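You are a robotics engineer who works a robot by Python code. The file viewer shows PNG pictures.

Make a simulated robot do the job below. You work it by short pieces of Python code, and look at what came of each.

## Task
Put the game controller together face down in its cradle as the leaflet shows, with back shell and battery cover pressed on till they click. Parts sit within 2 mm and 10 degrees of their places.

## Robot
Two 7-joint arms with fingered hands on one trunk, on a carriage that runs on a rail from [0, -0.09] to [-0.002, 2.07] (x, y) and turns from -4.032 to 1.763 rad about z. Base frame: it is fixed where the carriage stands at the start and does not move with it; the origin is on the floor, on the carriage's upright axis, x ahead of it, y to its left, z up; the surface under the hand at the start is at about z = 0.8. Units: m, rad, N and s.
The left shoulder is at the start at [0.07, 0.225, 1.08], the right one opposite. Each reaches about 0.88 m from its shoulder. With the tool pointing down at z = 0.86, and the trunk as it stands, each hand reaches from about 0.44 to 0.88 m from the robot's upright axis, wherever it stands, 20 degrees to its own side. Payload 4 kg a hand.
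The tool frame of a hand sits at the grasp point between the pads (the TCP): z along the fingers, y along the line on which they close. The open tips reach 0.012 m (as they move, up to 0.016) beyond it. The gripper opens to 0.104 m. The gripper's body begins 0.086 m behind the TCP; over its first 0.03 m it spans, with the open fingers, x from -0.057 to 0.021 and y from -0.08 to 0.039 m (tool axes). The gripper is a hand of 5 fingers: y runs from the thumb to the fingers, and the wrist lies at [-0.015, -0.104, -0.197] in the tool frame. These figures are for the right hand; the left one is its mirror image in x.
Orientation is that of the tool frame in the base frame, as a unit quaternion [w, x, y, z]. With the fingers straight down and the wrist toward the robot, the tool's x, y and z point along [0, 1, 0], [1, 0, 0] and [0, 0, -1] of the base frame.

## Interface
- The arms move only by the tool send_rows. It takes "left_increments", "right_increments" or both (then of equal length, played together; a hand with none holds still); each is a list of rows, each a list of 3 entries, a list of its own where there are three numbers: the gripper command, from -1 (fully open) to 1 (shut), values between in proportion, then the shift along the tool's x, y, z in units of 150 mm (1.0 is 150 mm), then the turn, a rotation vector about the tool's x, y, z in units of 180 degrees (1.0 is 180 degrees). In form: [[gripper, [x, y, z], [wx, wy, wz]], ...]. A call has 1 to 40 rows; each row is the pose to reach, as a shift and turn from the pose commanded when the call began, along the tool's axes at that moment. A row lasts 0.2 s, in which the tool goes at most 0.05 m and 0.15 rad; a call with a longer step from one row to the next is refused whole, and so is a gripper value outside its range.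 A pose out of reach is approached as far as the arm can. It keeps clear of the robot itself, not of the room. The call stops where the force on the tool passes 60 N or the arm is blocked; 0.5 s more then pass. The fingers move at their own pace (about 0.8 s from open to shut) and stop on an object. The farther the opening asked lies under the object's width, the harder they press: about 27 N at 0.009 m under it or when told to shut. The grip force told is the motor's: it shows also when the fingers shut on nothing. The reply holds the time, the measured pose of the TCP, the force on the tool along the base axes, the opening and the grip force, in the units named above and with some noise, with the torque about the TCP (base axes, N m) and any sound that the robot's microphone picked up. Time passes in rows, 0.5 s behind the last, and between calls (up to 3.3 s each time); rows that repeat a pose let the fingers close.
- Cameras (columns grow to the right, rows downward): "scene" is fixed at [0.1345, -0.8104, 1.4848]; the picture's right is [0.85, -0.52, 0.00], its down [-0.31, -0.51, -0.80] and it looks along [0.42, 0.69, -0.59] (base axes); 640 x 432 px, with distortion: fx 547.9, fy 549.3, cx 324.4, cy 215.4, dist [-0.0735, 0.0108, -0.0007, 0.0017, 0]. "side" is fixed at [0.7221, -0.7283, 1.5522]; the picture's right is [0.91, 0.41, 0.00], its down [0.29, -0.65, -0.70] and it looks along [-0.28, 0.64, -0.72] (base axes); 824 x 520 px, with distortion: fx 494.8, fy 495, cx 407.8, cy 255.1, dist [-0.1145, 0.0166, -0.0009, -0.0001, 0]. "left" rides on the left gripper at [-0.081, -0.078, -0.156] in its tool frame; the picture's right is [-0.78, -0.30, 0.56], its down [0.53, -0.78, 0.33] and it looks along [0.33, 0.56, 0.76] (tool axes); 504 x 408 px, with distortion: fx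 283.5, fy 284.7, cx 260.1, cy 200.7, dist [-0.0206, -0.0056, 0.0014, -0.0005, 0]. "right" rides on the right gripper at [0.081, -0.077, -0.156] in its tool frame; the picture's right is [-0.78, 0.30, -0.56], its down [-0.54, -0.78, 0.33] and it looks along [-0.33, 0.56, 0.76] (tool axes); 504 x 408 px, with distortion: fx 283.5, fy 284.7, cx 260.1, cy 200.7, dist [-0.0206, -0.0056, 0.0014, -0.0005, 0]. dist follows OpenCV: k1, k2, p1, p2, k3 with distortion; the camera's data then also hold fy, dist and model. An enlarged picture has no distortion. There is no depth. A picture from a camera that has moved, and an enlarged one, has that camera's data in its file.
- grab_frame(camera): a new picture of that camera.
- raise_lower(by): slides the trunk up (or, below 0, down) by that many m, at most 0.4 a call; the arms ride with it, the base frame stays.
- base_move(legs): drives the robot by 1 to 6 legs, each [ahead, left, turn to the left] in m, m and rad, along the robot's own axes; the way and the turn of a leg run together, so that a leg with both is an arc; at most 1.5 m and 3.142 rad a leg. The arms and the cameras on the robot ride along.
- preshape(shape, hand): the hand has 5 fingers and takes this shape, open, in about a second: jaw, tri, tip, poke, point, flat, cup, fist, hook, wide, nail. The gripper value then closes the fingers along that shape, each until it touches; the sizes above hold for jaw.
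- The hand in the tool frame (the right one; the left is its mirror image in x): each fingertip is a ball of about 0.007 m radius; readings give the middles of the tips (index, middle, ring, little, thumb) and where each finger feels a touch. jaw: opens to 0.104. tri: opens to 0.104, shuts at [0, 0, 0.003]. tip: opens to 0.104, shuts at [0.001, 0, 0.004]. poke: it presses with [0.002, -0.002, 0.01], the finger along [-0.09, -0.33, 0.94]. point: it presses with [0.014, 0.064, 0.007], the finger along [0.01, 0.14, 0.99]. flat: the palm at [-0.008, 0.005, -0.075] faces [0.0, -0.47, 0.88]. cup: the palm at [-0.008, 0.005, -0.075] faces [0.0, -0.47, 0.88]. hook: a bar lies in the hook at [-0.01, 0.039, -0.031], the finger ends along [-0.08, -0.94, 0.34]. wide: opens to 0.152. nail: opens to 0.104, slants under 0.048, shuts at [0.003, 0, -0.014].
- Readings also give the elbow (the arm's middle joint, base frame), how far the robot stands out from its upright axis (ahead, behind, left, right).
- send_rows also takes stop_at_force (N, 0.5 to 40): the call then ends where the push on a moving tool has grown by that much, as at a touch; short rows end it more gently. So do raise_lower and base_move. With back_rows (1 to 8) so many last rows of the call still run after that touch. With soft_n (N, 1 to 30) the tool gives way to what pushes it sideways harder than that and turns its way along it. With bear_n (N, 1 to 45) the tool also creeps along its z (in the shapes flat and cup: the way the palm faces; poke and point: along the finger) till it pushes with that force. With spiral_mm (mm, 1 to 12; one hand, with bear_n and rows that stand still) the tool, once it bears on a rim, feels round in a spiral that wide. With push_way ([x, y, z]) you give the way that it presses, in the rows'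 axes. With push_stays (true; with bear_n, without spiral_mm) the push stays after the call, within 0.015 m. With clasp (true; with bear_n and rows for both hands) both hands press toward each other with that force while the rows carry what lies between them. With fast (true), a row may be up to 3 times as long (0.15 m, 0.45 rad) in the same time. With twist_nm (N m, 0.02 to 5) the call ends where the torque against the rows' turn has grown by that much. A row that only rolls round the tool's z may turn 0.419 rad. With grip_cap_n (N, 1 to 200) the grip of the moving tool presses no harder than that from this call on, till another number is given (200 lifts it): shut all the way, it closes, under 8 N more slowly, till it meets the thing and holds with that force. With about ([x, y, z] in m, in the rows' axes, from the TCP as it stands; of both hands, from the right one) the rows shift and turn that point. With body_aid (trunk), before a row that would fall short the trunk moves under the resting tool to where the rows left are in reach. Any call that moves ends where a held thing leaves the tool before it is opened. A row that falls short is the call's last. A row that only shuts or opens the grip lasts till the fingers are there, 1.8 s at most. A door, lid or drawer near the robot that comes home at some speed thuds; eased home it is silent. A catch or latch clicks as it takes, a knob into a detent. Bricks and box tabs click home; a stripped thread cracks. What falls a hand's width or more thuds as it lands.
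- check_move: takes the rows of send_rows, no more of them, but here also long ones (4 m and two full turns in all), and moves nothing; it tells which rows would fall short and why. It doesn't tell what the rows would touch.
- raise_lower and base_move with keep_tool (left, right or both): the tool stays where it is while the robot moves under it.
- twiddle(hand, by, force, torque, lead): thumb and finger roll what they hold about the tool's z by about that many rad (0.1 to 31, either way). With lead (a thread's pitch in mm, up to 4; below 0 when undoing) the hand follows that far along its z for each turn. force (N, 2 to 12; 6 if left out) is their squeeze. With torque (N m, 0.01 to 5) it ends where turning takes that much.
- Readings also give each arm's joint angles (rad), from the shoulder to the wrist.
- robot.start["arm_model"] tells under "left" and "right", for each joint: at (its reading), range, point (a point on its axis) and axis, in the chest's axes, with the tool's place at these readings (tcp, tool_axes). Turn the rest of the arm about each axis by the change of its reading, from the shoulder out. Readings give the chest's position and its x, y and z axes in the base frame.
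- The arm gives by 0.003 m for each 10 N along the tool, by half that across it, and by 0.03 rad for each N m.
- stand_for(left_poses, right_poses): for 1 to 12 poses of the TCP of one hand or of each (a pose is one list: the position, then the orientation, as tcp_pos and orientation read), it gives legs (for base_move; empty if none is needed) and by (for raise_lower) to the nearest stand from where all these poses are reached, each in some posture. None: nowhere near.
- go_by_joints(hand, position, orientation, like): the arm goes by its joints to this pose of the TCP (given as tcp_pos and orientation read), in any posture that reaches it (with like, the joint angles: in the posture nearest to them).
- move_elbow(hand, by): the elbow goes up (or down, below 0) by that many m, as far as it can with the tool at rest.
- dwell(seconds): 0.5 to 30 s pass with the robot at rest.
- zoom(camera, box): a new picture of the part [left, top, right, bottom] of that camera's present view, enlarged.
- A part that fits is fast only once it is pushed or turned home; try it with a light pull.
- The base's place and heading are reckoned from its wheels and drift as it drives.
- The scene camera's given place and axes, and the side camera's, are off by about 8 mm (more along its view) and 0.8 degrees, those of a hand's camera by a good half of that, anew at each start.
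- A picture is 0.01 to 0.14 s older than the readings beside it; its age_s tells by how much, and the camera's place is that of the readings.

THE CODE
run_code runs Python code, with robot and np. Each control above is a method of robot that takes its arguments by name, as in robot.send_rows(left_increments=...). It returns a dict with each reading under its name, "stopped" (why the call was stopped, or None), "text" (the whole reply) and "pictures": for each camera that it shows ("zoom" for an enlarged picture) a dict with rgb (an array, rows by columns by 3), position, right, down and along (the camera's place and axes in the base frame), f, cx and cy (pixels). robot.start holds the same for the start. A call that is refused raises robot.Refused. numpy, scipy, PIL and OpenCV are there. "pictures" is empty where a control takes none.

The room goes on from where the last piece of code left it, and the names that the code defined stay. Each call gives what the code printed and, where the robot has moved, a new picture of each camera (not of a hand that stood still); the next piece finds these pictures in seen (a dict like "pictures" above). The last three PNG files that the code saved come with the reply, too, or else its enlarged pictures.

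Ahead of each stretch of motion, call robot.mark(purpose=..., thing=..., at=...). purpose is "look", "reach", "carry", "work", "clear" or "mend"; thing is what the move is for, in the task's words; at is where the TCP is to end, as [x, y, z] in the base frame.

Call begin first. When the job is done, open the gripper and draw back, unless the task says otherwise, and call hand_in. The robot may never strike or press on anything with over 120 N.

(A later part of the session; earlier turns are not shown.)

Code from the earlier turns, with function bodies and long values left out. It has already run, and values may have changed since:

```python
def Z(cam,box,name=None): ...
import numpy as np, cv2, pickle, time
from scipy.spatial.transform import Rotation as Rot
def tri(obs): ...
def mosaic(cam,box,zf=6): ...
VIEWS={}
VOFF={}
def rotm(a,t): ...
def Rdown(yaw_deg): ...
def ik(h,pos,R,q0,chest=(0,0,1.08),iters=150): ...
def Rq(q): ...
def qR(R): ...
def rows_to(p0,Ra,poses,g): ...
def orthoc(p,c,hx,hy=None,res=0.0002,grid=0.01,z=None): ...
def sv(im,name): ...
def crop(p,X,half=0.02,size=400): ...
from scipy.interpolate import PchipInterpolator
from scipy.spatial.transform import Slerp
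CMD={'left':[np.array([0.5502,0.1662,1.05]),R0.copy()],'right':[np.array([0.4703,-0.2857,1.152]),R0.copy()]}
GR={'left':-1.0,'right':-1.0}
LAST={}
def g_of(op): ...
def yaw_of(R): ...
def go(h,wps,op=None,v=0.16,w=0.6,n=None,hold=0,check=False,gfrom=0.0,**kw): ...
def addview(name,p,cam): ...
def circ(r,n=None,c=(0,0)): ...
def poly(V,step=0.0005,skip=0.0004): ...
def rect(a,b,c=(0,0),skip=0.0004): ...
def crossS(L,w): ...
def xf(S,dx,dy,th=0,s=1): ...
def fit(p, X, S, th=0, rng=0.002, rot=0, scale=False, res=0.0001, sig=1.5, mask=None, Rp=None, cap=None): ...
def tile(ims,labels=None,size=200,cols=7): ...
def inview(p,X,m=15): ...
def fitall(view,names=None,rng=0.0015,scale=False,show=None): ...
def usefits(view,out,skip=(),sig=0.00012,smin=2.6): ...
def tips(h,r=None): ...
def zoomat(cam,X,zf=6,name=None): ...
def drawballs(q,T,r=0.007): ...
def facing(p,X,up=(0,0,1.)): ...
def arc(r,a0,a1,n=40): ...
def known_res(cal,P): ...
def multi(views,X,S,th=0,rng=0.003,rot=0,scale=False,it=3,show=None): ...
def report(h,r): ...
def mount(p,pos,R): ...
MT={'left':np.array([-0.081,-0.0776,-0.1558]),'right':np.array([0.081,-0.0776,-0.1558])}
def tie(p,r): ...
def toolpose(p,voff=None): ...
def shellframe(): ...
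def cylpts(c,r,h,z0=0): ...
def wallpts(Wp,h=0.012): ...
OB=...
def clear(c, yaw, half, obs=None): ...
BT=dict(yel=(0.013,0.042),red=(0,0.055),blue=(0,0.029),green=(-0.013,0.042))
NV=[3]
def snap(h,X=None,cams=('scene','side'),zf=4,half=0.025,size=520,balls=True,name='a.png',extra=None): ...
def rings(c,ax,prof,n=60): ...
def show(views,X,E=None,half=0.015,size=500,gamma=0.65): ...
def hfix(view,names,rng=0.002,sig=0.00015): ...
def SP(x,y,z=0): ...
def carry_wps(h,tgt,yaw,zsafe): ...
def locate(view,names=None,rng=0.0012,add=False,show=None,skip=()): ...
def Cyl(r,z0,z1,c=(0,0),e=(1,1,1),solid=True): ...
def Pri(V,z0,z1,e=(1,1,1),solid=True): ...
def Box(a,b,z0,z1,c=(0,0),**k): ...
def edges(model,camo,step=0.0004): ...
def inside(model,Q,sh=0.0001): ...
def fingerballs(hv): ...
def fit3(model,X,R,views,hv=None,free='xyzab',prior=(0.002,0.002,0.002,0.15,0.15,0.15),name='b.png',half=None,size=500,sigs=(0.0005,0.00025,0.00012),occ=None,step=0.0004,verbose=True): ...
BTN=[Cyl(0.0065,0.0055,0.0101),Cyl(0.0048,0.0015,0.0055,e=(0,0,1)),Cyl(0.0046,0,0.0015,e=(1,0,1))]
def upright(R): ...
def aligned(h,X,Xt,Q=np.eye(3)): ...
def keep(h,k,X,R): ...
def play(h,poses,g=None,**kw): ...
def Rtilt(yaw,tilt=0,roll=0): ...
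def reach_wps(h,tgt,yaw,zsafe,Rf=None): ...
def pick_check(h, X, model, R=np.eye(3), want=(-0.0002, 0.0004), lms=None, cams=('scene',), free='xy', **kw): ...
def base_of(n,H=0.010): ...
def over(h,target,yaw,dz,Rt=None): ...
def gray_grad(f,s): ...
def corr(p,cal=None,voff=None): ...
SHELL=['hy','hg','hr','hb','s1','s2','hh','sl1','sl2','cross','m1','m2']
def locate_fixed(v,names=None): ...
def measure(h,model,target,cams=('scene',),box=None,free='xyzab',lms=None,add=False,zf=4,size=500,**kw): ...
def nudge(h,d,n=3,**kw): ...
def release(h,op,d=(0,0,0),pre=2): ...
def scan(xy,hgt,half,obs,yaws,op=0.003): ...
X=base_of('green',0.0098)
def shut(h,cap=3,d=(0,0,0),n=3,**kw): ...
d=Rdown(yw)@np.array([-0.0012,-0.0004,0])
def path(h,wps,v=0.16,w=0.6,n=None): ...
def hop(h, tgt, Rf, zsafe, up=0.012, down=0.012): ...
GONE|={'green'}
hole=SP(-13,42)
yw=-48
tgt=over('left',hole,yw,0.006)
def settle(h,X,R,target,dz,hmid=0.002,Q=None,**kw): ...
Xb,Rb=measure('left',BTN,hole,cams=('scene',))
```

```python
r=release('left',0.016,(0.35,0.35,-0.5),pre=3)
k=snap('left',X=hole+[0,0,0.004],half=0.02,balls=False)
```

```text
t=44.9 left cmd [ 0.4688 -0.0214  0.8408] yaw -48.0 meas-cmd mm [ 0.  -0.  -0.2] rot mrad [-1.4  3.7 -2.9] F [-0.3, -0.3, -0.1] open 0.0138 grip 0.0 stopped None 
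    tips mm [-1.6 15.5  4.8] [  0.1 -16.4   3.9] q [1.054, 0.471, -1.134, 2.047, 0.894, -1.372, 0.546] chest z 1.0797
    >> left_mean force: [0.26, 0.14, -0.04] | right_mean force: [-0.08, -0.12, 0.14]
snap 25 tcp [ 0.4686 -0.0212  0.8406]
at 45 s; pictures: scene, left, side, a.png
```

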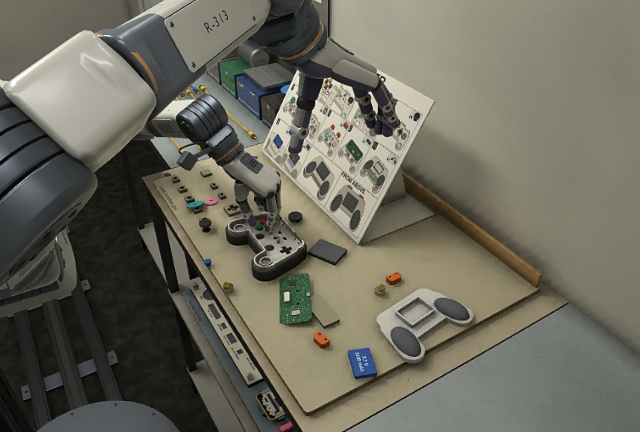

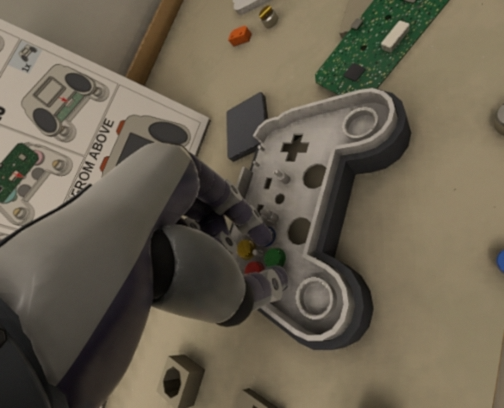

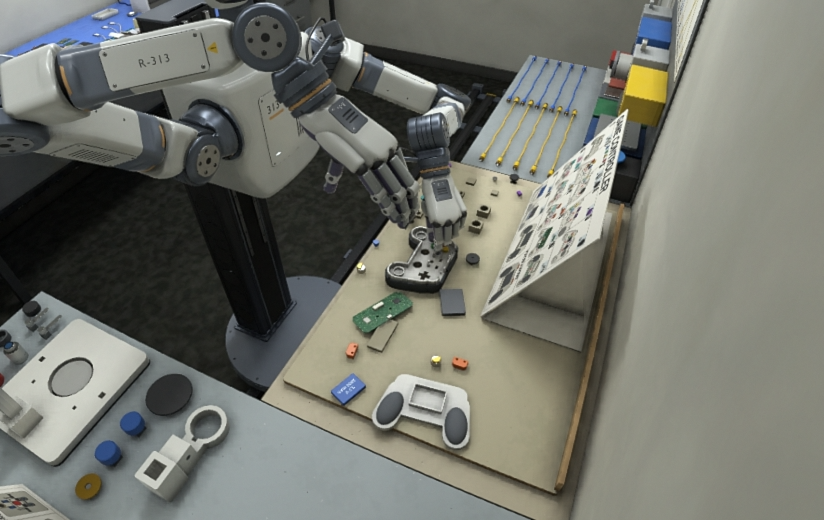

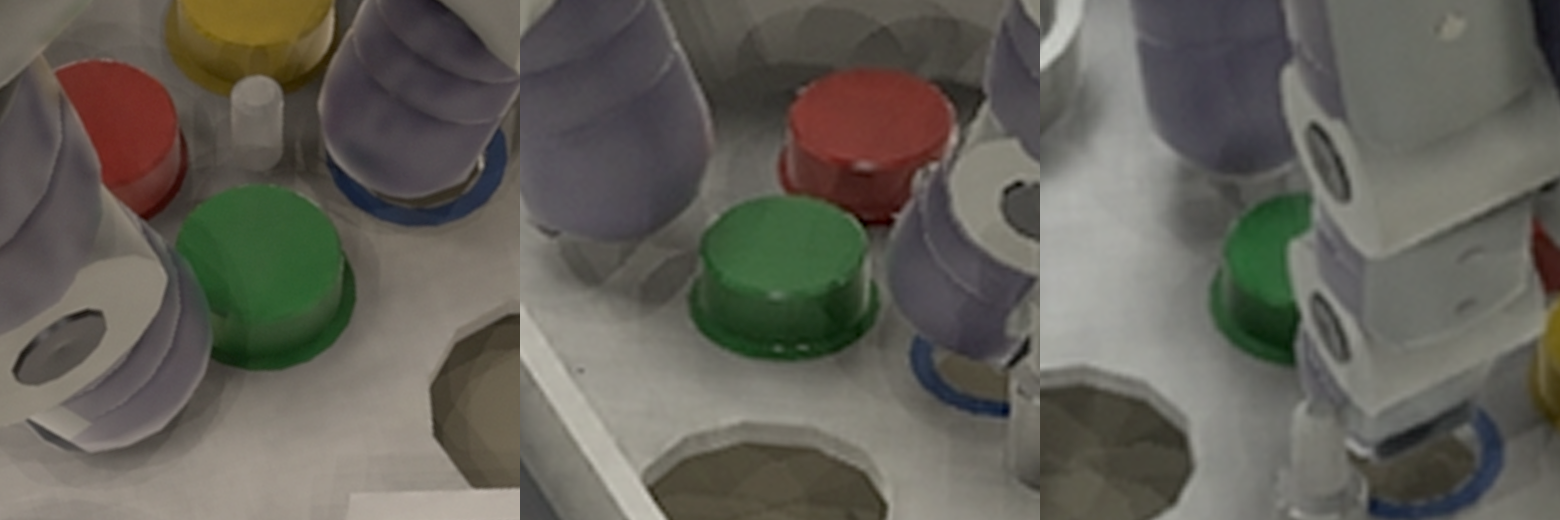

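```python
GONE|={'hg'}; OB['green']=cylpts(BT['green'],0.0065,0.0048)
X=base_of('blue',0.0102); yw=-55; tgt=X-Rdown(yw)@[-0.0002,0.0002,0]; tgt[2]=0.824
robot.mark(purpose='reach',thing='blue button',at=[float(v) for v in tgt])
r=go('left',hop('left',tgt,yw,0.866,up=0.016,down=0.02),op=0.023,gfrom=0.25,v=0.15,hold=1,check=True)
if r: d=pick_check('left',X,BTN,want=(-0.0002,0.0001))
```

```text
t=47.7 left cmd [ 0.3458 -0.0512  0.824 ] yaw -55.0 meas-cmd mm [-0.4 -1.3 -0.1] rot mrad [0.  0.  0.4] F [-0.1, 0.1, 0.2] open 0.0187 grip 0.0 stopped None 
    tips mm [-0.2 17.9  4.6] [ -0.1 -19.5   2.7] q [0.977, 0.394, -1.269, 2.332, 0.731, -1.499, 0.737] chest z 1.0797
fit X [ 0.3456 -0.052   0.8123] axis [0. 0. 1.] tilt 0.0 yaw 0.0 scores [(209, 2.05)]
view 26 part in tool mm [ 0.4  -0.07 11.56] seen-known [-0.11 -0.49  0.  ] tcp [ 0.3453 -0.0523  0.8239] shift mm [0.41 0.49 0.  ]
at 48 s; pictures: scene, left, side, a.png
```

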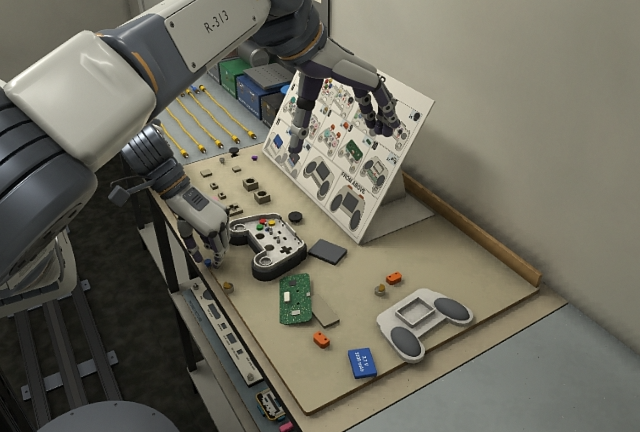

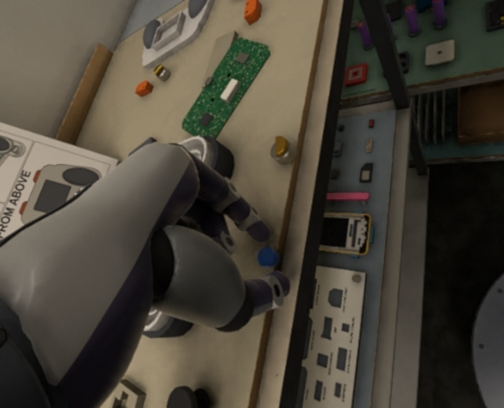

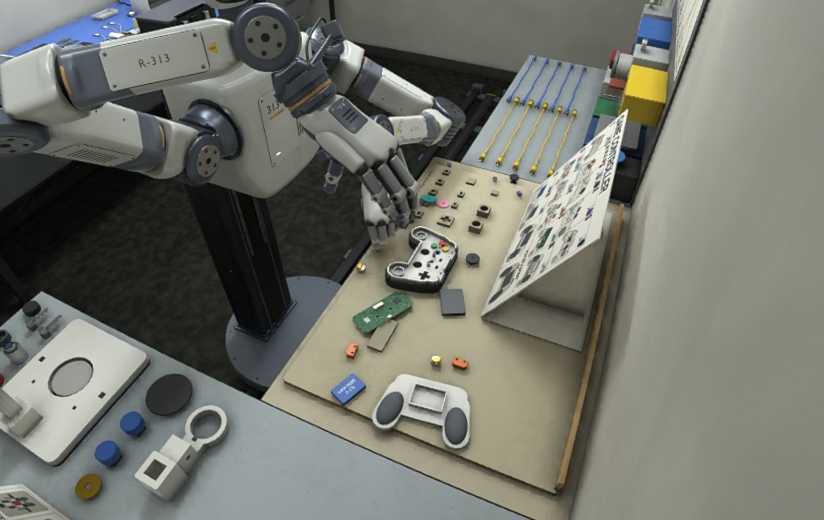

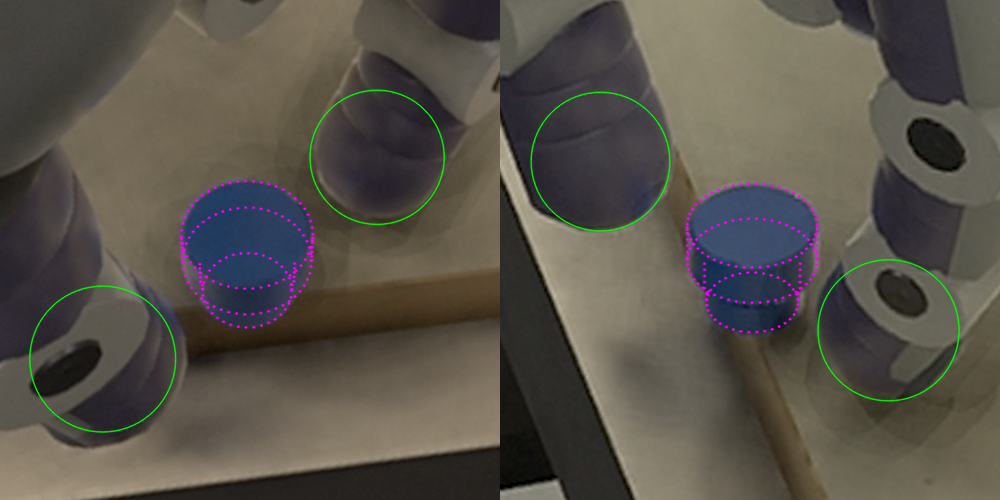

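```python
r=shut('left',3,d)
k=snap('left',X=X+[0,0,0.006],half=0.02,balls=False)
```

```text
t=49.2 left cmd [ 0.3462 -0.0507  0.824 ] yaw -55.0 meas-cmd mm [-0.2  0.2 -1.2] rot mrad [-1.9 -0.6  0.4] F [0.1, -0.2, -0.6] open 0.0001 grip 3.2 stopped None 
    tips mm [-2.  3.  4.] [ 0.  -6.7  3.3] q [0.977, 0.398, -1.267, 2.332, 0.733, -1.497, 0.735] chest z 1.0797
    >> left_mean force: [-0.25, 0.01, -0.05] | right_mean force: [0.13, -0.09, 0.11]
snap 27 tcp [ 0.346  -0.0506  0.8232]
at 49 s; pictures: scene, left, side, a.png
```

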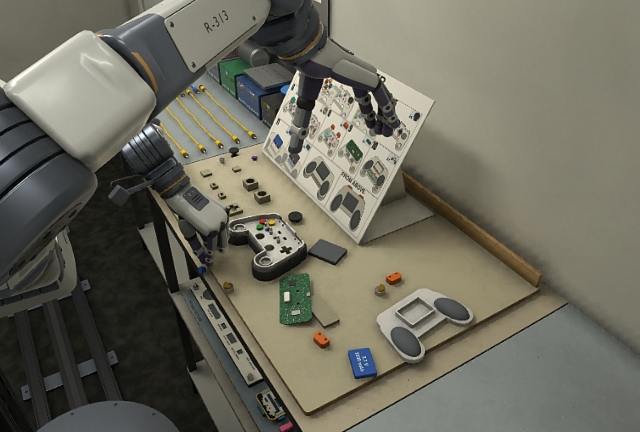

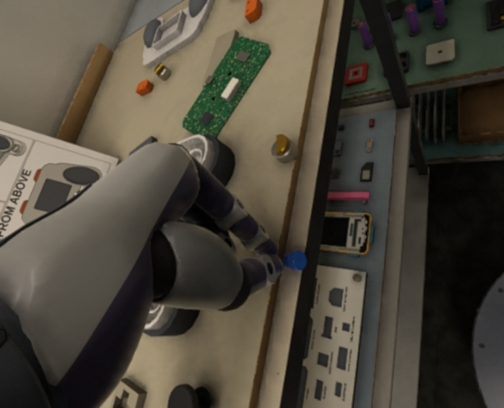

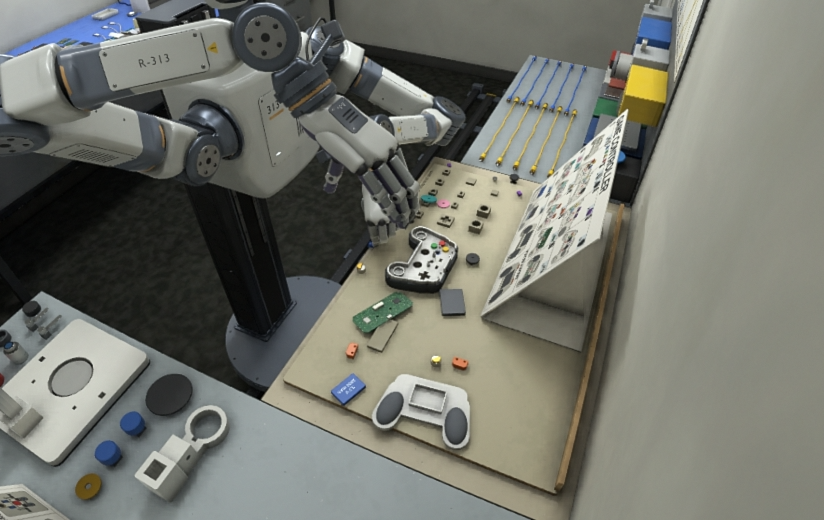

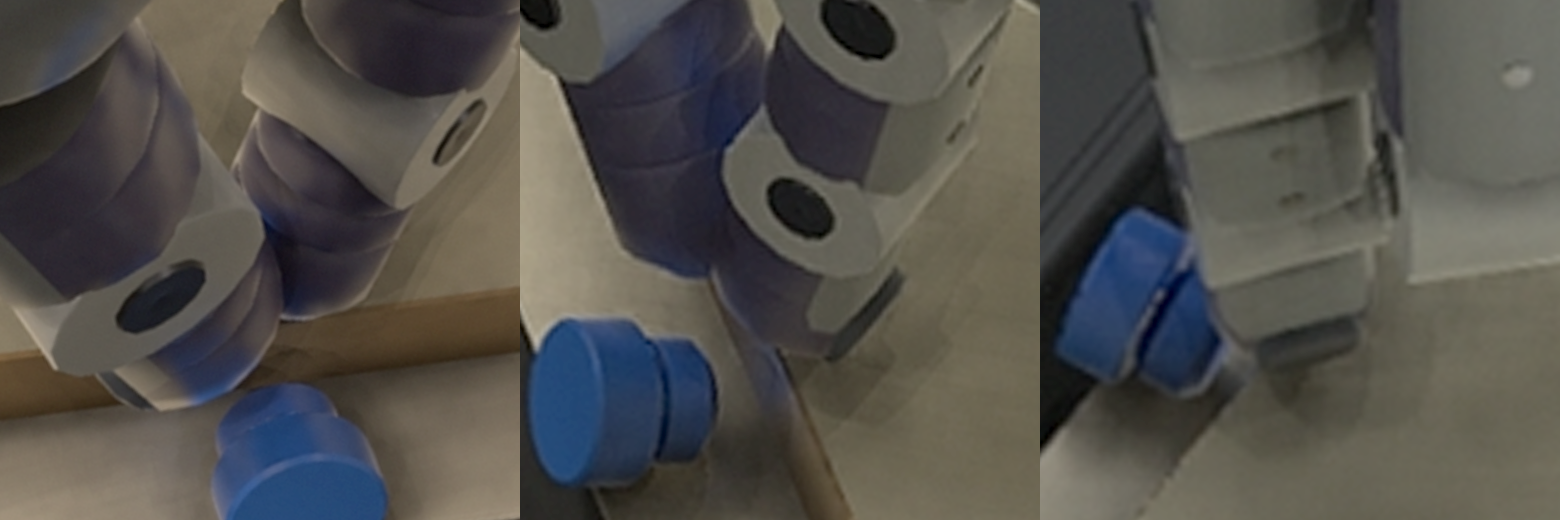

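```python
ims=[]
for c in ['left','scene','side']:
    p=zoomat(c,[0.33,-0.06,0.81],4,c+'28'); print(p['age_s'])
    if c=='left': tie(p,LAST['r'])
    q=crop(p,[0.33,-0.06,0.812],0.035,520); ims.append((255*(q['rgb']/255.)**0.75).astype(np.uint8))
sv(np.hstack(ims),'a.png'); NV[0]=29
```

```text
0.047
0.029
0.031
at 49 s; pictures: a.png
```

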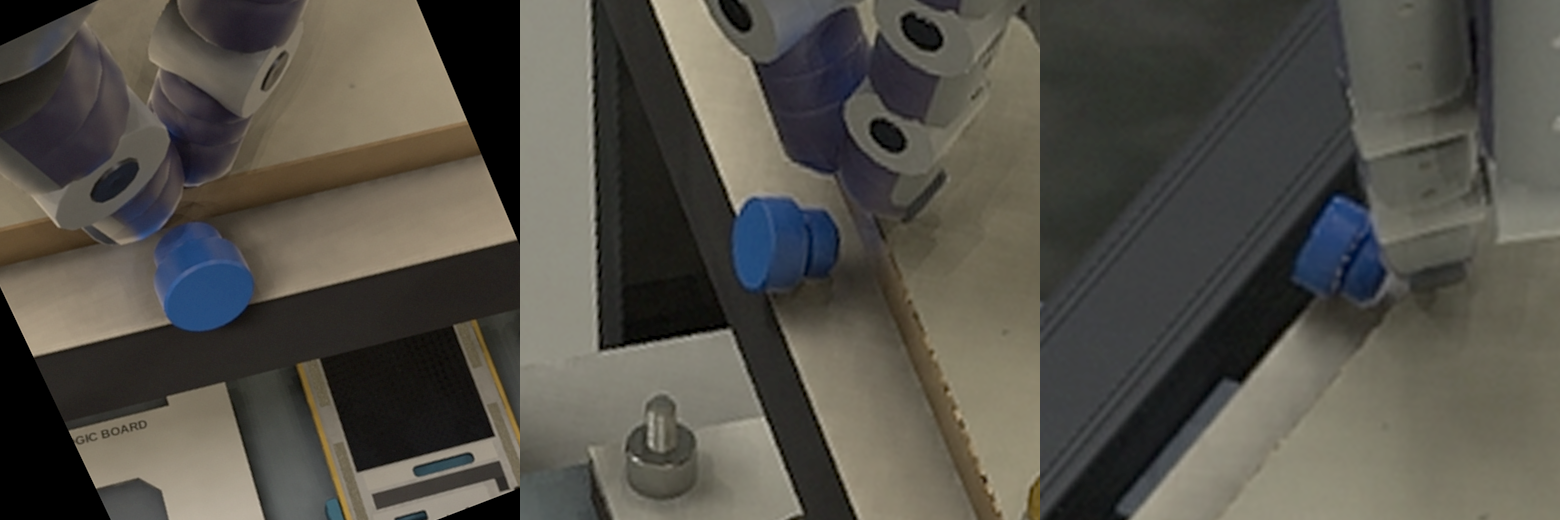

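```python
def pix2ray_tri(qs,uvs): return tri([(q,*uv) for q,uv in zip(qs,uvs)])
qs=[crop(VIEWS[c+'28'],[0.33,-0.06,0.812],0.035,520) for c in ['left','scene','side']]
top,e=pix2ray_tri(qs[:2],[(206,297),(754-520,246)]); print('top centre',top,e)
ax=np.array([-0.85,-0.4,0.33]); ax/=np.linalg.norm(ax)
def Raxis(ax):
    a=np.cross([0,0,1.],ax); return Rot.from_rotvec(a/np.linalg.norm(a)*np.arccos(ax[2])).as_matrix()
GONE|={'blue'}
locate('left28',['o1a'])
Xl,Rl=fit3(BTN,top-ax*0.0102,Raxis(ax),['left28','scene28','side28'],hv='left28',free='xyzabc',prior=(0.003,0.003,0.003,0.4,0.4,0.4),sigs=(0.0008,0.0005,0.00025,0.00012))
print('flange centre',Xl+Rl[:,2]*0.0078)
P,_=edges(BTN,np.array([1.,0,0])); print('lowest',(Xl+P@Rl.T)[:,2].min())
a=orthoc(VIEWS['left28'],[0.335,-0.06,0.8065],0.025,0.035,0.0001,0.005); b=orthoc(VIEWS['scene28'],[0.335,-0.06,0.8065],0.025,0.035,0.0001,0.005)
sv(np.hstack([a,b]),'a.png')
```

```text
top centre [ 0.3285 -0.052   0.8081] [2.007570391831234e-05, 2.0075703918181722e-05]
no landmarks
fit X [ 0.3363 -0.0491  0.8023] axis [-0.634 -0.367  0.681] tilt 47.1 yaw 6.1 scores [(206, 1.59), (214, 1.87), (185, 1.5)]
flange centre [ 0.3314 -0.052   0.8077]
lowest 0.7989807949160281
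at 49 s; pictures: b.png, a.png
```

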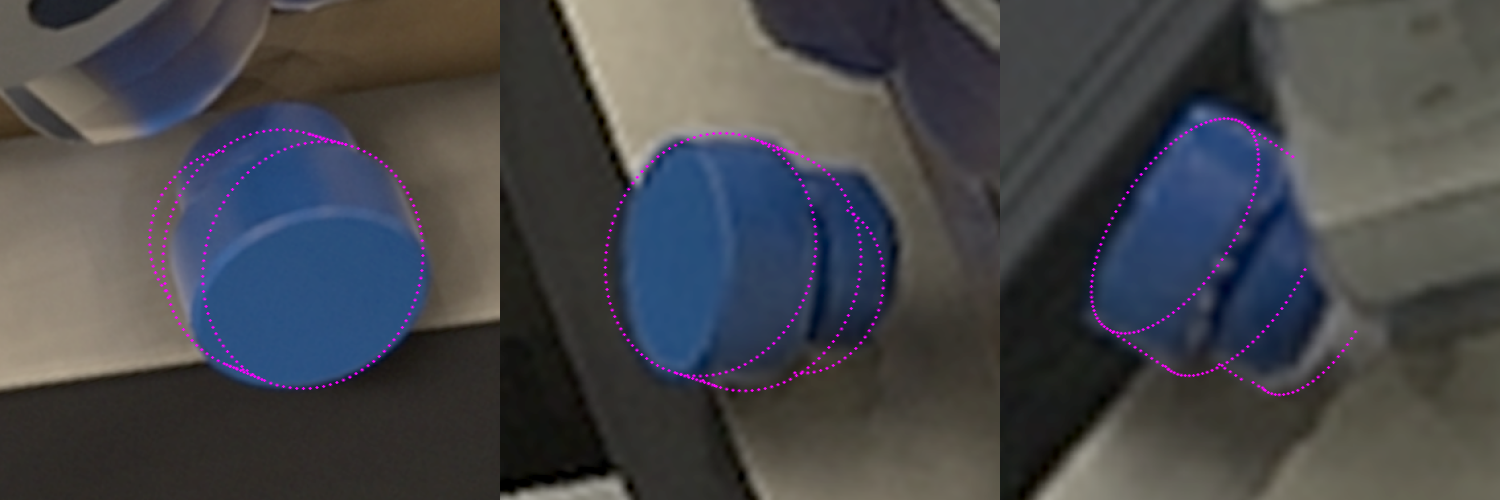

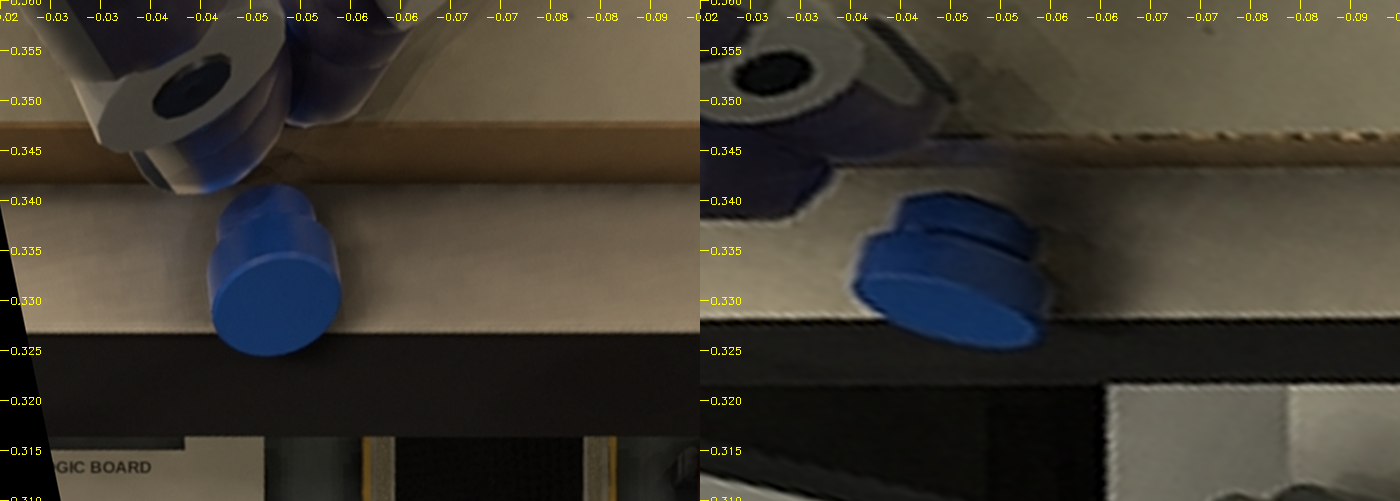

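```python
ax=np.array([-0.94,-0.08,0.33]); ax/=np.linalg.norm(ax)
Xl,Rl=fit3(BTN,top-ax*0.0102,Raxis(ax),['left28','scene28','side28'],hv='left28',free='xyzbc',prior=(0.002,0.002,0.002,0.15,0.15,0.15),sigs=(0.0004,0.00025,0.00012))
print('flange centre',Xl+Rl[:,2]*0.0078)
P,_=edges(BTN,np.array([1.,0,0])); Pw=Xl+P@Rl.T; print('lowest',Pw[Pw[:,2].argmin()])
def linex(pairs):
    A=[];b=[]
    for v,x,z in pairs:
        c=corr(VIEWS[v])['position']; d=np.array([x-c[0],z-c[2]]); n=np.array([d[1],-d[0]]); A.append(n); b.append(n@c[[0,2]])
    return np.linalg.solve(A,b)
print('rim',linex([('left28',0.3268,0.8065),('scene28',0.3283,0.8065)]),'mat foot',linex([('left28',0.3417,0.8065),('scene28',0.3435,0.8065)]),'mat top',linex([('left28',0.3479,0.8065),('scene28',0.3467,0.8065)]))
print(corr(VIEWS['left28'])['position'])
a=orthoc(VIEWS['left28'],[0.335,-0.05,0.800],0.025,0.035,0.0001,0.005); b=orthoc(VIEWS['scene28'],[0.335,-0.05,0.800],0.025,0.035,0.0001,0.005)
sv(np.hstack([a,b]),'a.png')
```

```text
fit X [ 0.3379 -0.0514  0.806 ] axis [-0.953 -0.107  0.285] tilt 73.4 yaw -9.3 scores [(222, 2.44), (236, 2.16), (210, 1.38)]
flange centre [ 0.3305 -0.0522  0.8082]
lowest [ 0.3308 -0.0521  0.8013]
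rim [0.3302 0.8   ] mat foot [0.3454 0.8004] mat top [0.3455 0.8102]
[ 0.2389 -0.035   0.9765]
at 49 s; pictures: b.png, a.png
```

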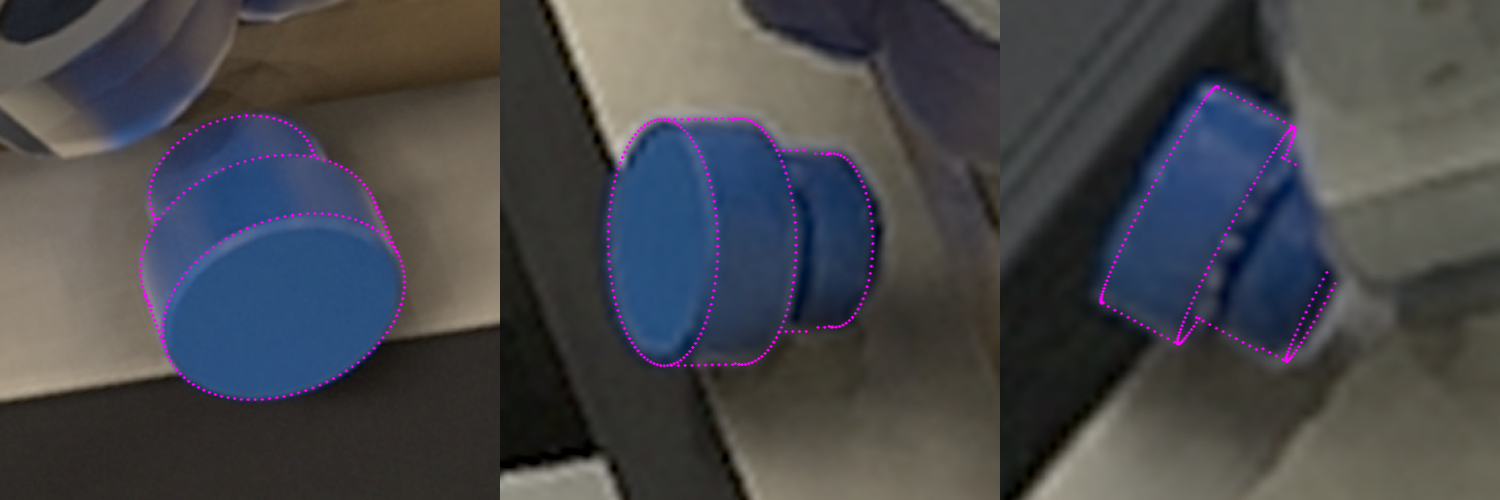

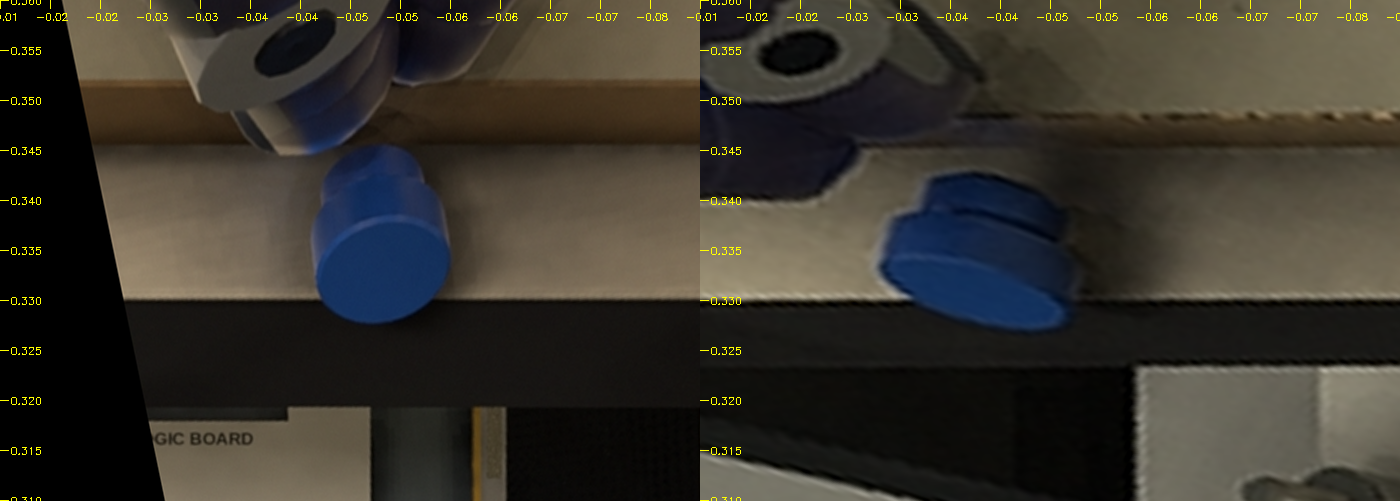

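```python
axl=Rl[:,2]; ywl=np.degrees(np.arctan2(axl[1],axl[0]))+90; print('yaw',ywl)
G=Xl+axl*(0.0101-0.0019); print('grip point',G)
qnow=LAST['r']['left_joint angles']
for th in [35,45,50,55,60]:
    Rg=Rtilt(ywl,0,th)
    if Rg[0,2]<0: Rg=Rtilt(ywl,0,-th); sgn=-1
    else: sgn=1
    pg=G-Rg@[0,0,0.0036]
    s=''
    for cz in [1.08,1.18,1.28]:
        q,err,mg,el=ik('left',pg,Rg,qnow,(0,0,cz),100); s+=' | cz %.2f err %.4f mg %.2f el %s'%(cz,err,mg,el.round(2))
    c=robot.check_move(left_increments=rows_to(*CMD['left'],[(pg+[0,0,0.05],Rg),(pg,Rg)],0.5))
    print(th,sgn,'wrist',(pg+Rg@[0.015,-0.104,-0.197]).round(3),'cam',(pg+Rg@MT['left']).round(3),s,'\n   ',c['text'].split('\n')[0])
for th in [15,25]:
    Rp=Rtilt(0,0,-sgn*th); q,err,mg,el=ik('left',SP(0,29,12),Rp,qnow,(0,0,1.08),100); print(th,Rp[:,2],err,mg,el)
```

```text
yaw -83.61980986485224
grip point [ 0.3301 -0.0523  0.8083]
35 1 wrist [0.216 0.04  0.981] cam [0.165 0.007 0.892]  | cz 1.08 err 0.0000 mg 0.04 el [0.36 0.32 0.93] | cz 1.18 err 0.0000 mg 0.22 el [0.24 0.35 0.91] | cz 1.28 err 0.0000 mg 0.48 el [0.19 0.36 0.99] 
    every row is in reach
45 1 wrist [0.188 0.037 0.961] cam [0.153 0.006 0.864]  | cz 1.08 err 0.0000 mg 0.03 el [0.29 0.31 0.84] | cz 1.18 err 0.0000 mg 0.23 el [0.19 0.35 0.89] | cz 1.28 err 0.0000 mg 0.51 el [0.16 0.36 0.98] 
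    left hand would fall short: row 1 (row 1: joint 4 at its end (1 is at the shoulder); short by 0.008 m and 0.14 rad; another posture of the arm reaches the last pose; with body_aid the robot looks for a place from which the rows are in reach)
50 1 wrist [0.175 0.035 0.949] cam [0.148 0.005 0.849]  | cz 1.08 err 0.0000 mg 0.03 el [0.22 0.31 0.79] | cz 1.18 err 0.0000 mg 0.25 el [0.17 0.35 0.88] | cz 1.28 err 0.0000 mg 0.53 el [0.14 0.35 0.97] 
    left hand would fall short: row 1, 2 (row 1: joint 4 at its end (1 is at the shoulder); short by 0.009 m and 0.192 rad; the last pose is in reach with the trunk moved by 0.1 m; with body_aid the robot looks for a place from which the rows are in reach)
55 1 wrist [0.164 0.034 0.936] cam [0.146 0.005 0.833]  | cz 1.08 err 0.0000 mg 0.05 el [0.17 0.31 0.76] | cz 1.18 err 0.0000 mg 0.27 el [0.15 0.35 0.87] | cz 1.28 err 0.0000 mg 0.57 el [0.13 0.35 0.97] 
    left hand would fall short: row 1, 2 (row 1: joint 4 at its end (1 is at the shoulder); short by 0.011 m and 0.262 rad; the last pose is in reach with the trunk moved by 0.1 m; with body_aid the robot looks for a place from which the rows are in reach)
60 1 wrist [0.153 0.033 0.922] cam [0.144 0.005 0.818]  | cz 1.08 err 0.0000 mg 0.06 el [0.14 0.31 0.76] | cz 1.18 err 0.0000 mg 0.30 el [0.14 0.35 0.87] | cz 1.28 err 0.0000 mg 0.61 el [0.12 0.35 0.97] 
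    left hand would fall short: row 1, 2 (row 1: the arm would meet the robot's body; short by 0.011 m and 0.297 rad; the last pose is in reach with the trunk moved by 0.1 m; with body_aid the robot looks for a place from which the rows are in reach)
15 [ 0.     -0.2588 -0.9659] 4.0443146067078976e-16 0.4211546261297796 [0.3805 0.3516 1.0205]
25 [ 0.     -0.4226 -0.9063] 1.482356211343963e-16 0.37336841151404077 [0.3455 0.3747 0.9472]
at 49 s; pictures: scene, side
```

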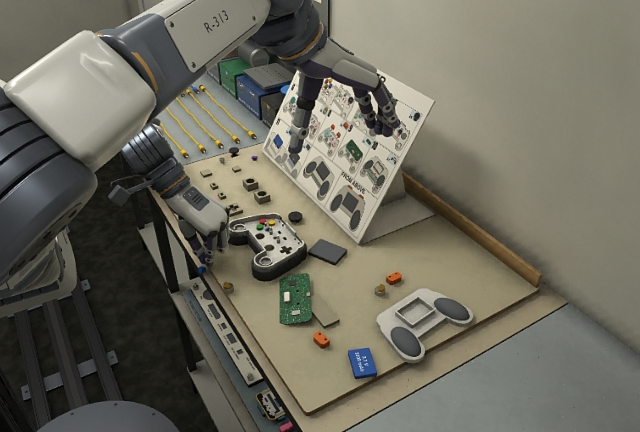

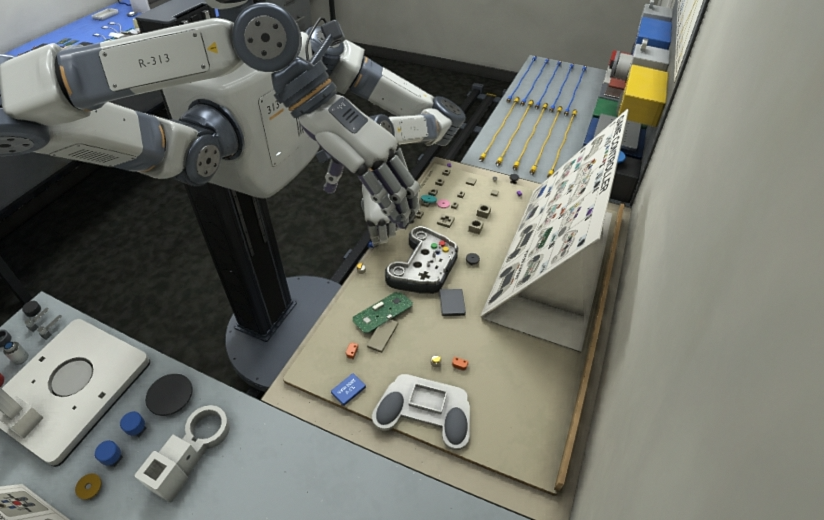

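```python
Rg=Rtilt(ywl,0,55); pg=G-Rg@np.array([-0.0002,0.0001,0.0036])
robot.mark(purpose='mend',thing='blue button',at=[float(v) for v in pg])
z0=LAST['r']['chest position'][2]
r=robot.raise_lower(by=0.17); 
for h in CMD: CMD[h][0]=CMD[h][0]+[0,0,0.17]
report('left',r); print(r['right_tcp_pos'],CMD['right'][0],r['chest position'],r['chest axes'])
pre=pg+np.array([-0.008,0,0.014])
r=go('left',[(pre+[-0.005,0,0.05],Rg),(pre,Rg,0.7)],op=0.024,v=0.12,w=0.5,hold=1,check=True)
k=snap('left',X=G+[0,0,0.005],half=0.03)
```

```text
t=51.9 left cmd [ 0.3462 -0.0507  0.994 ] yaw -55.0 meas-cmd mm [ 0.4  0.9 -0.1] rot mrad [0.  0.  0.4] F [0.2, 0.2, -0.5] open 0.0001 grip 3.2 stopped None 
    tips mm [-2.  3.  4.] [ 0.  -6.7  3.3] q [0.981, 0.403, -1.276, 2.332, 0.731, -1.491, 0.738] chest z 1.252
[0.4701, -0.2861, 1.3214] [ 0.4703 -0.2857  1.322 ] [-0.0005, 0.0002, 1.252] [[1.0, 0.0, -0.0002], [0.0, 1.0, 0.0], [0.0002, 0.0, 1.0]]
NOT MOVED: left hand would fall short: row 9, 10, 11, 12, 13, 14, 15, 16, 17 (row 9: the arm would meet the robot's body; short by 0.009 m and 0.07 rad; another posture of the arm reaches the last pose; with body_aid the robot looks for a place from which the rows are in reach)
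left fingertips at the last pose, as now bent (base frame): [[0.321, -0.056, 0.821], [0.28, -0.052, 0.863], [0.284, -0.05, 0.88], [0.285, -0.049, 0.892], [0.321, -0.045, 0.823]]
snap 29 tcp [ 0.3464 -0.05    0.9938]
at 52 s; pictures: scene, right, left, side, a.png
```

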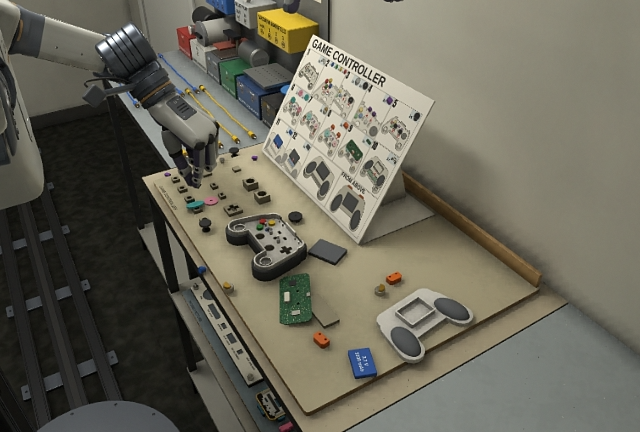

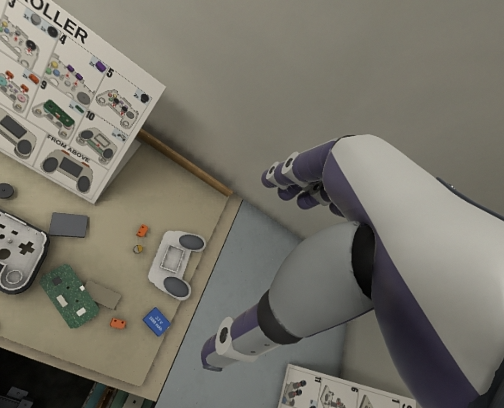

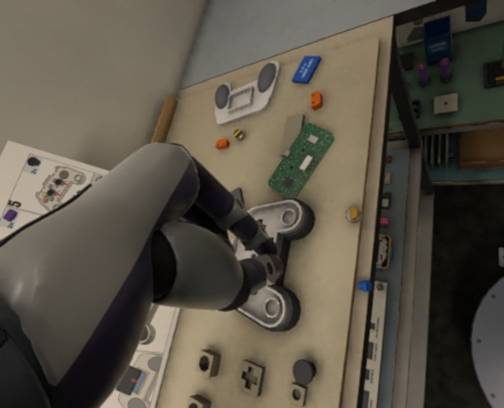

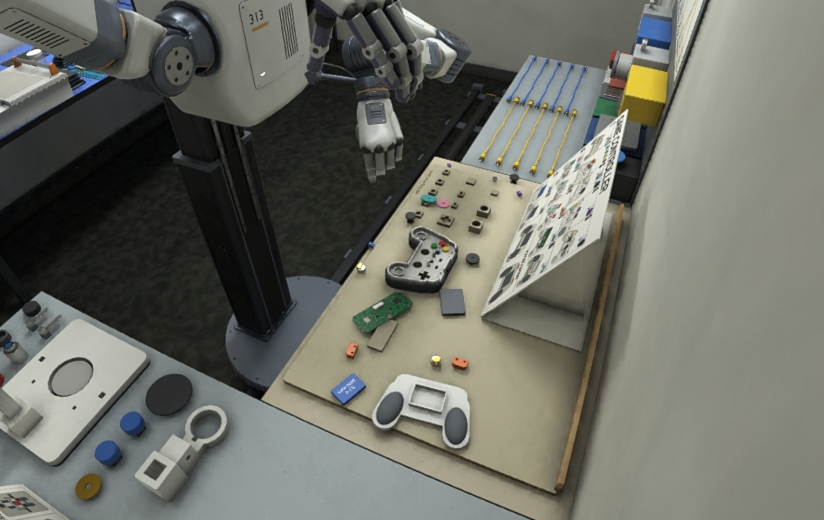

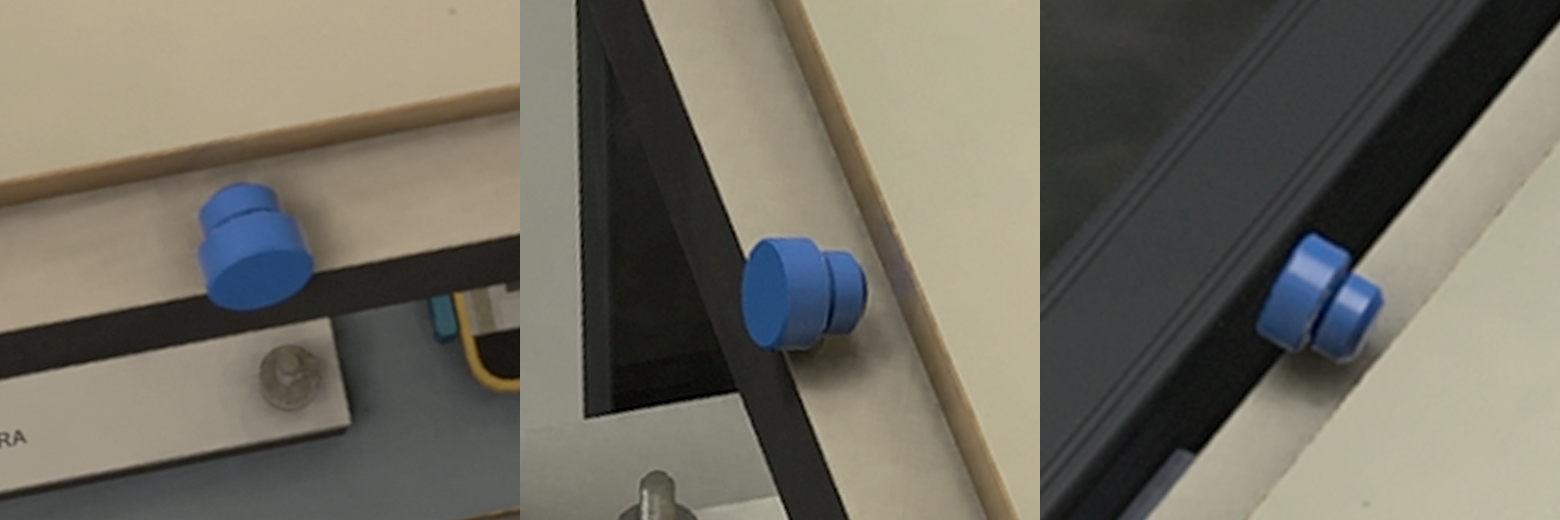

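```python
addview('sceneB',mosaic('scene',[135,135,490,400]),'scene'); addview('sideB',mosaic('side',[320,150,540,455]),'side')
addview('rightB',mosaic('right',[0,170,230,350]),'right'); tie(VIEWS['rightB'],LAST['r'])
addview('leftB',mosaic('left',[190,40,400,408],5),'left'); tie(VIEWS['leftB'],LAST['r'])
p=Z('scene',[262,35,436,245],'a.png')
Xl,Rl=fit3(BTN,Xl,Rl,['left29','scene29','side29'],free='xyzbc',prior=(0.002,0.002,0.002,0.15,0.15,0.15),sigs=(0.0004,0.00025,0.00012))
def tryp(h,wps,**k):
    ps=path(h,wps,**k); c=robot.check_move(**{h+'_increments':rows_to(*CMD[h],ps,0.5)}); return len(ps),c['text'].split('\n')[0]
for th in [45,50,55]:
    Rg=Rtilt(ywl,0,th); pg=G-Rg@np.array([-0.0002,0.0001,0.0036]); pre=pg+np.array([-0.004,0,0.014])
    print(th,tryp('left',[(pre+[0.01,0,0.04],Rtilt(ywl,0,th*0.55)),(pre,Rg,0.7),(pg,Rg)],v=0.12,w=0.5))
```

```text
fit X [ 0.3385 -0.0516  0.8062] axis [-0.961 -0.087  0.263] tilt 74.7 yaw -11.3 scores [(235, 1.56), (238, 2.08), (254, 1.72)]
45 (12, 'every row is in reach')
50 (13, 'every row is in reach')
55 (14, 'every row is in reach')
at 52 s; pictures: scene, side, a.png, b.png
```

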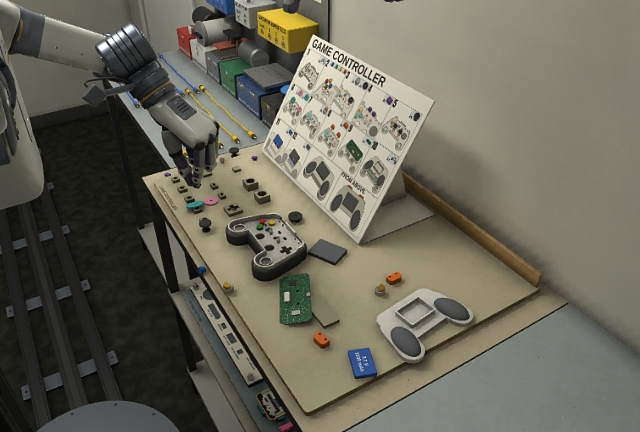

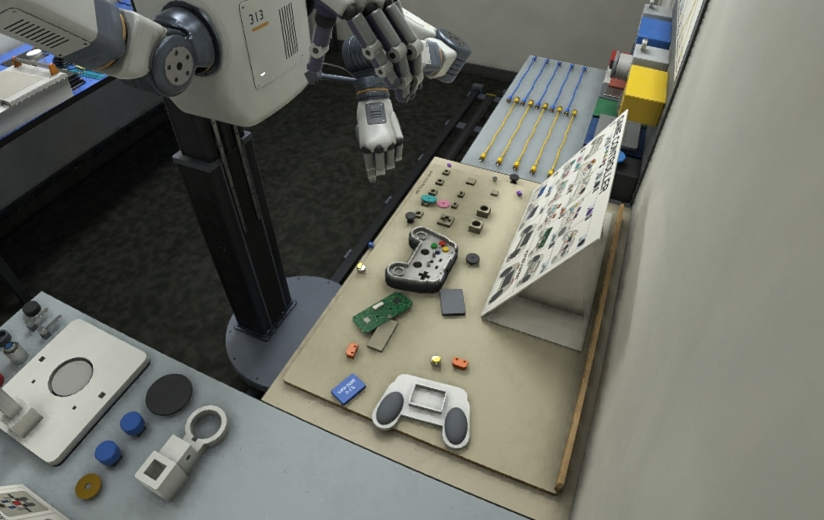

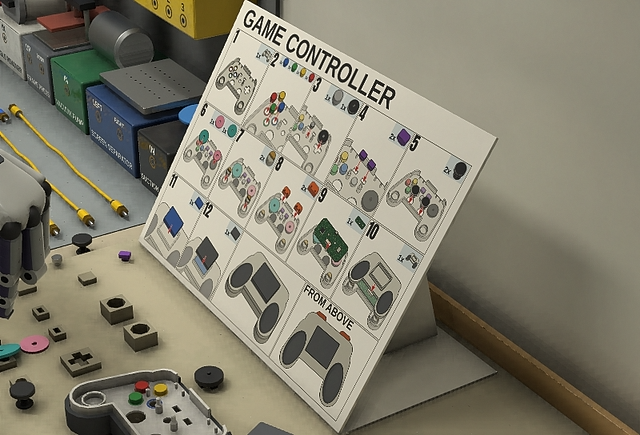

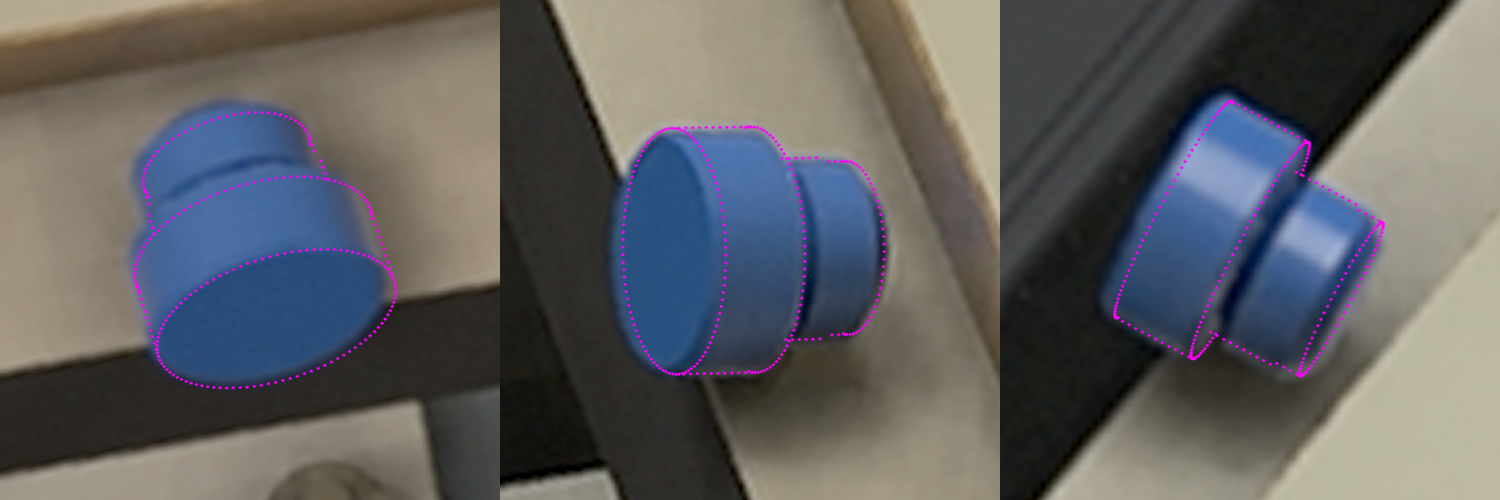

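```python
BTN=[Cyl(0.0065,0.0061,0.0107),Cyl(0.0048,0.0010,0.0061,e=(1,0,1)),Cyl(0.0039,0,0.001,e=(1,0,0))]
MAT=0.8112
locate('leftB',['oct2','xh','h5','o1a','o1b','o2a','o2b','pcbh1','pcbh2'],rng=0.003); VOFF['left29']=VOFF['leftB']
Xl,Rl=fit3(BTN,Xl+Rl[:,2]*-0.0002,Rl,['left29','scene29','side29'],free='xyzbc',prior=(0.002,0.002,0.002,0.15,0.15,0.15),sigs=(0.0004,0.00025,0.00012))
axl=Rl[:,2]; ywl=np.degrees(np.arctan2(axl[1],axl[0]))+90
G=Xl+axl*(0.011-0.0021); print('grip point',G,ywl)
th=53; Rg=Rtilt(ywl,0,th); pg=G-Rg@np.array([-0.0002,0.0001,0.0036]); pre=pg+np.array([-0.001,0,0.017])
r=go('left',[(pre+[0.008,0,0.04],Rtilt(ywl,0,th*0.55)),(pre+[0,0,0.006],Rg,0.7),(pre,Rg,0.4)],op=0.025,v=0.12,w=0.5,hold=1,check=True)
k=snap('left',X=G+[0,0,0.007],half=0.03)
```

```text
leftB landmarks {'oct2': 0.05, 'xh': 0.04, 'o1a': 0.04, 'o1b': 0.03, 'o2a': 0.13, 'o2b': 0.03, 'pcbh1': 0.25, 'pcbh2': 0.09} voff [-0.47  1.01 -0.18 -0.75 -0.34  0.12] tcp [ 0.3456 -0.0503  0.9939]
fit X [ 0.3386 -0.0517  0.8059] axis [-0.947 -0.105  0.305] tilt 72.2 yaw -8.8 scores [(262, 1.88), (268, 2.36), (294, 1.81)]
grip point [ 0.3302 -0.0526  0.8086] -83.66474949504206
t=55.1 left cmd [ 0.3264 -0.0528  0.8279] yaw -83.7 meas-cmd mm [-1.3 -0.3  0.2] rot mrad [-1.8  3.   0.4] F [0.0, -0.9, 0.3] open 0.0245 grip 0.0 stopped None 
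    tips mm [-0.9 19.1  4.1] [  0.  -20.8   2.6] q [0.696, 0.387, -1.948, 2.108, -0.555, -1.285, 0.353] chest z 1.2501
snap 30 tcp [ 0.3252 -0.0532  0.8279]
at 55 s; pictures: scene, left, side, b.png, a.png
```

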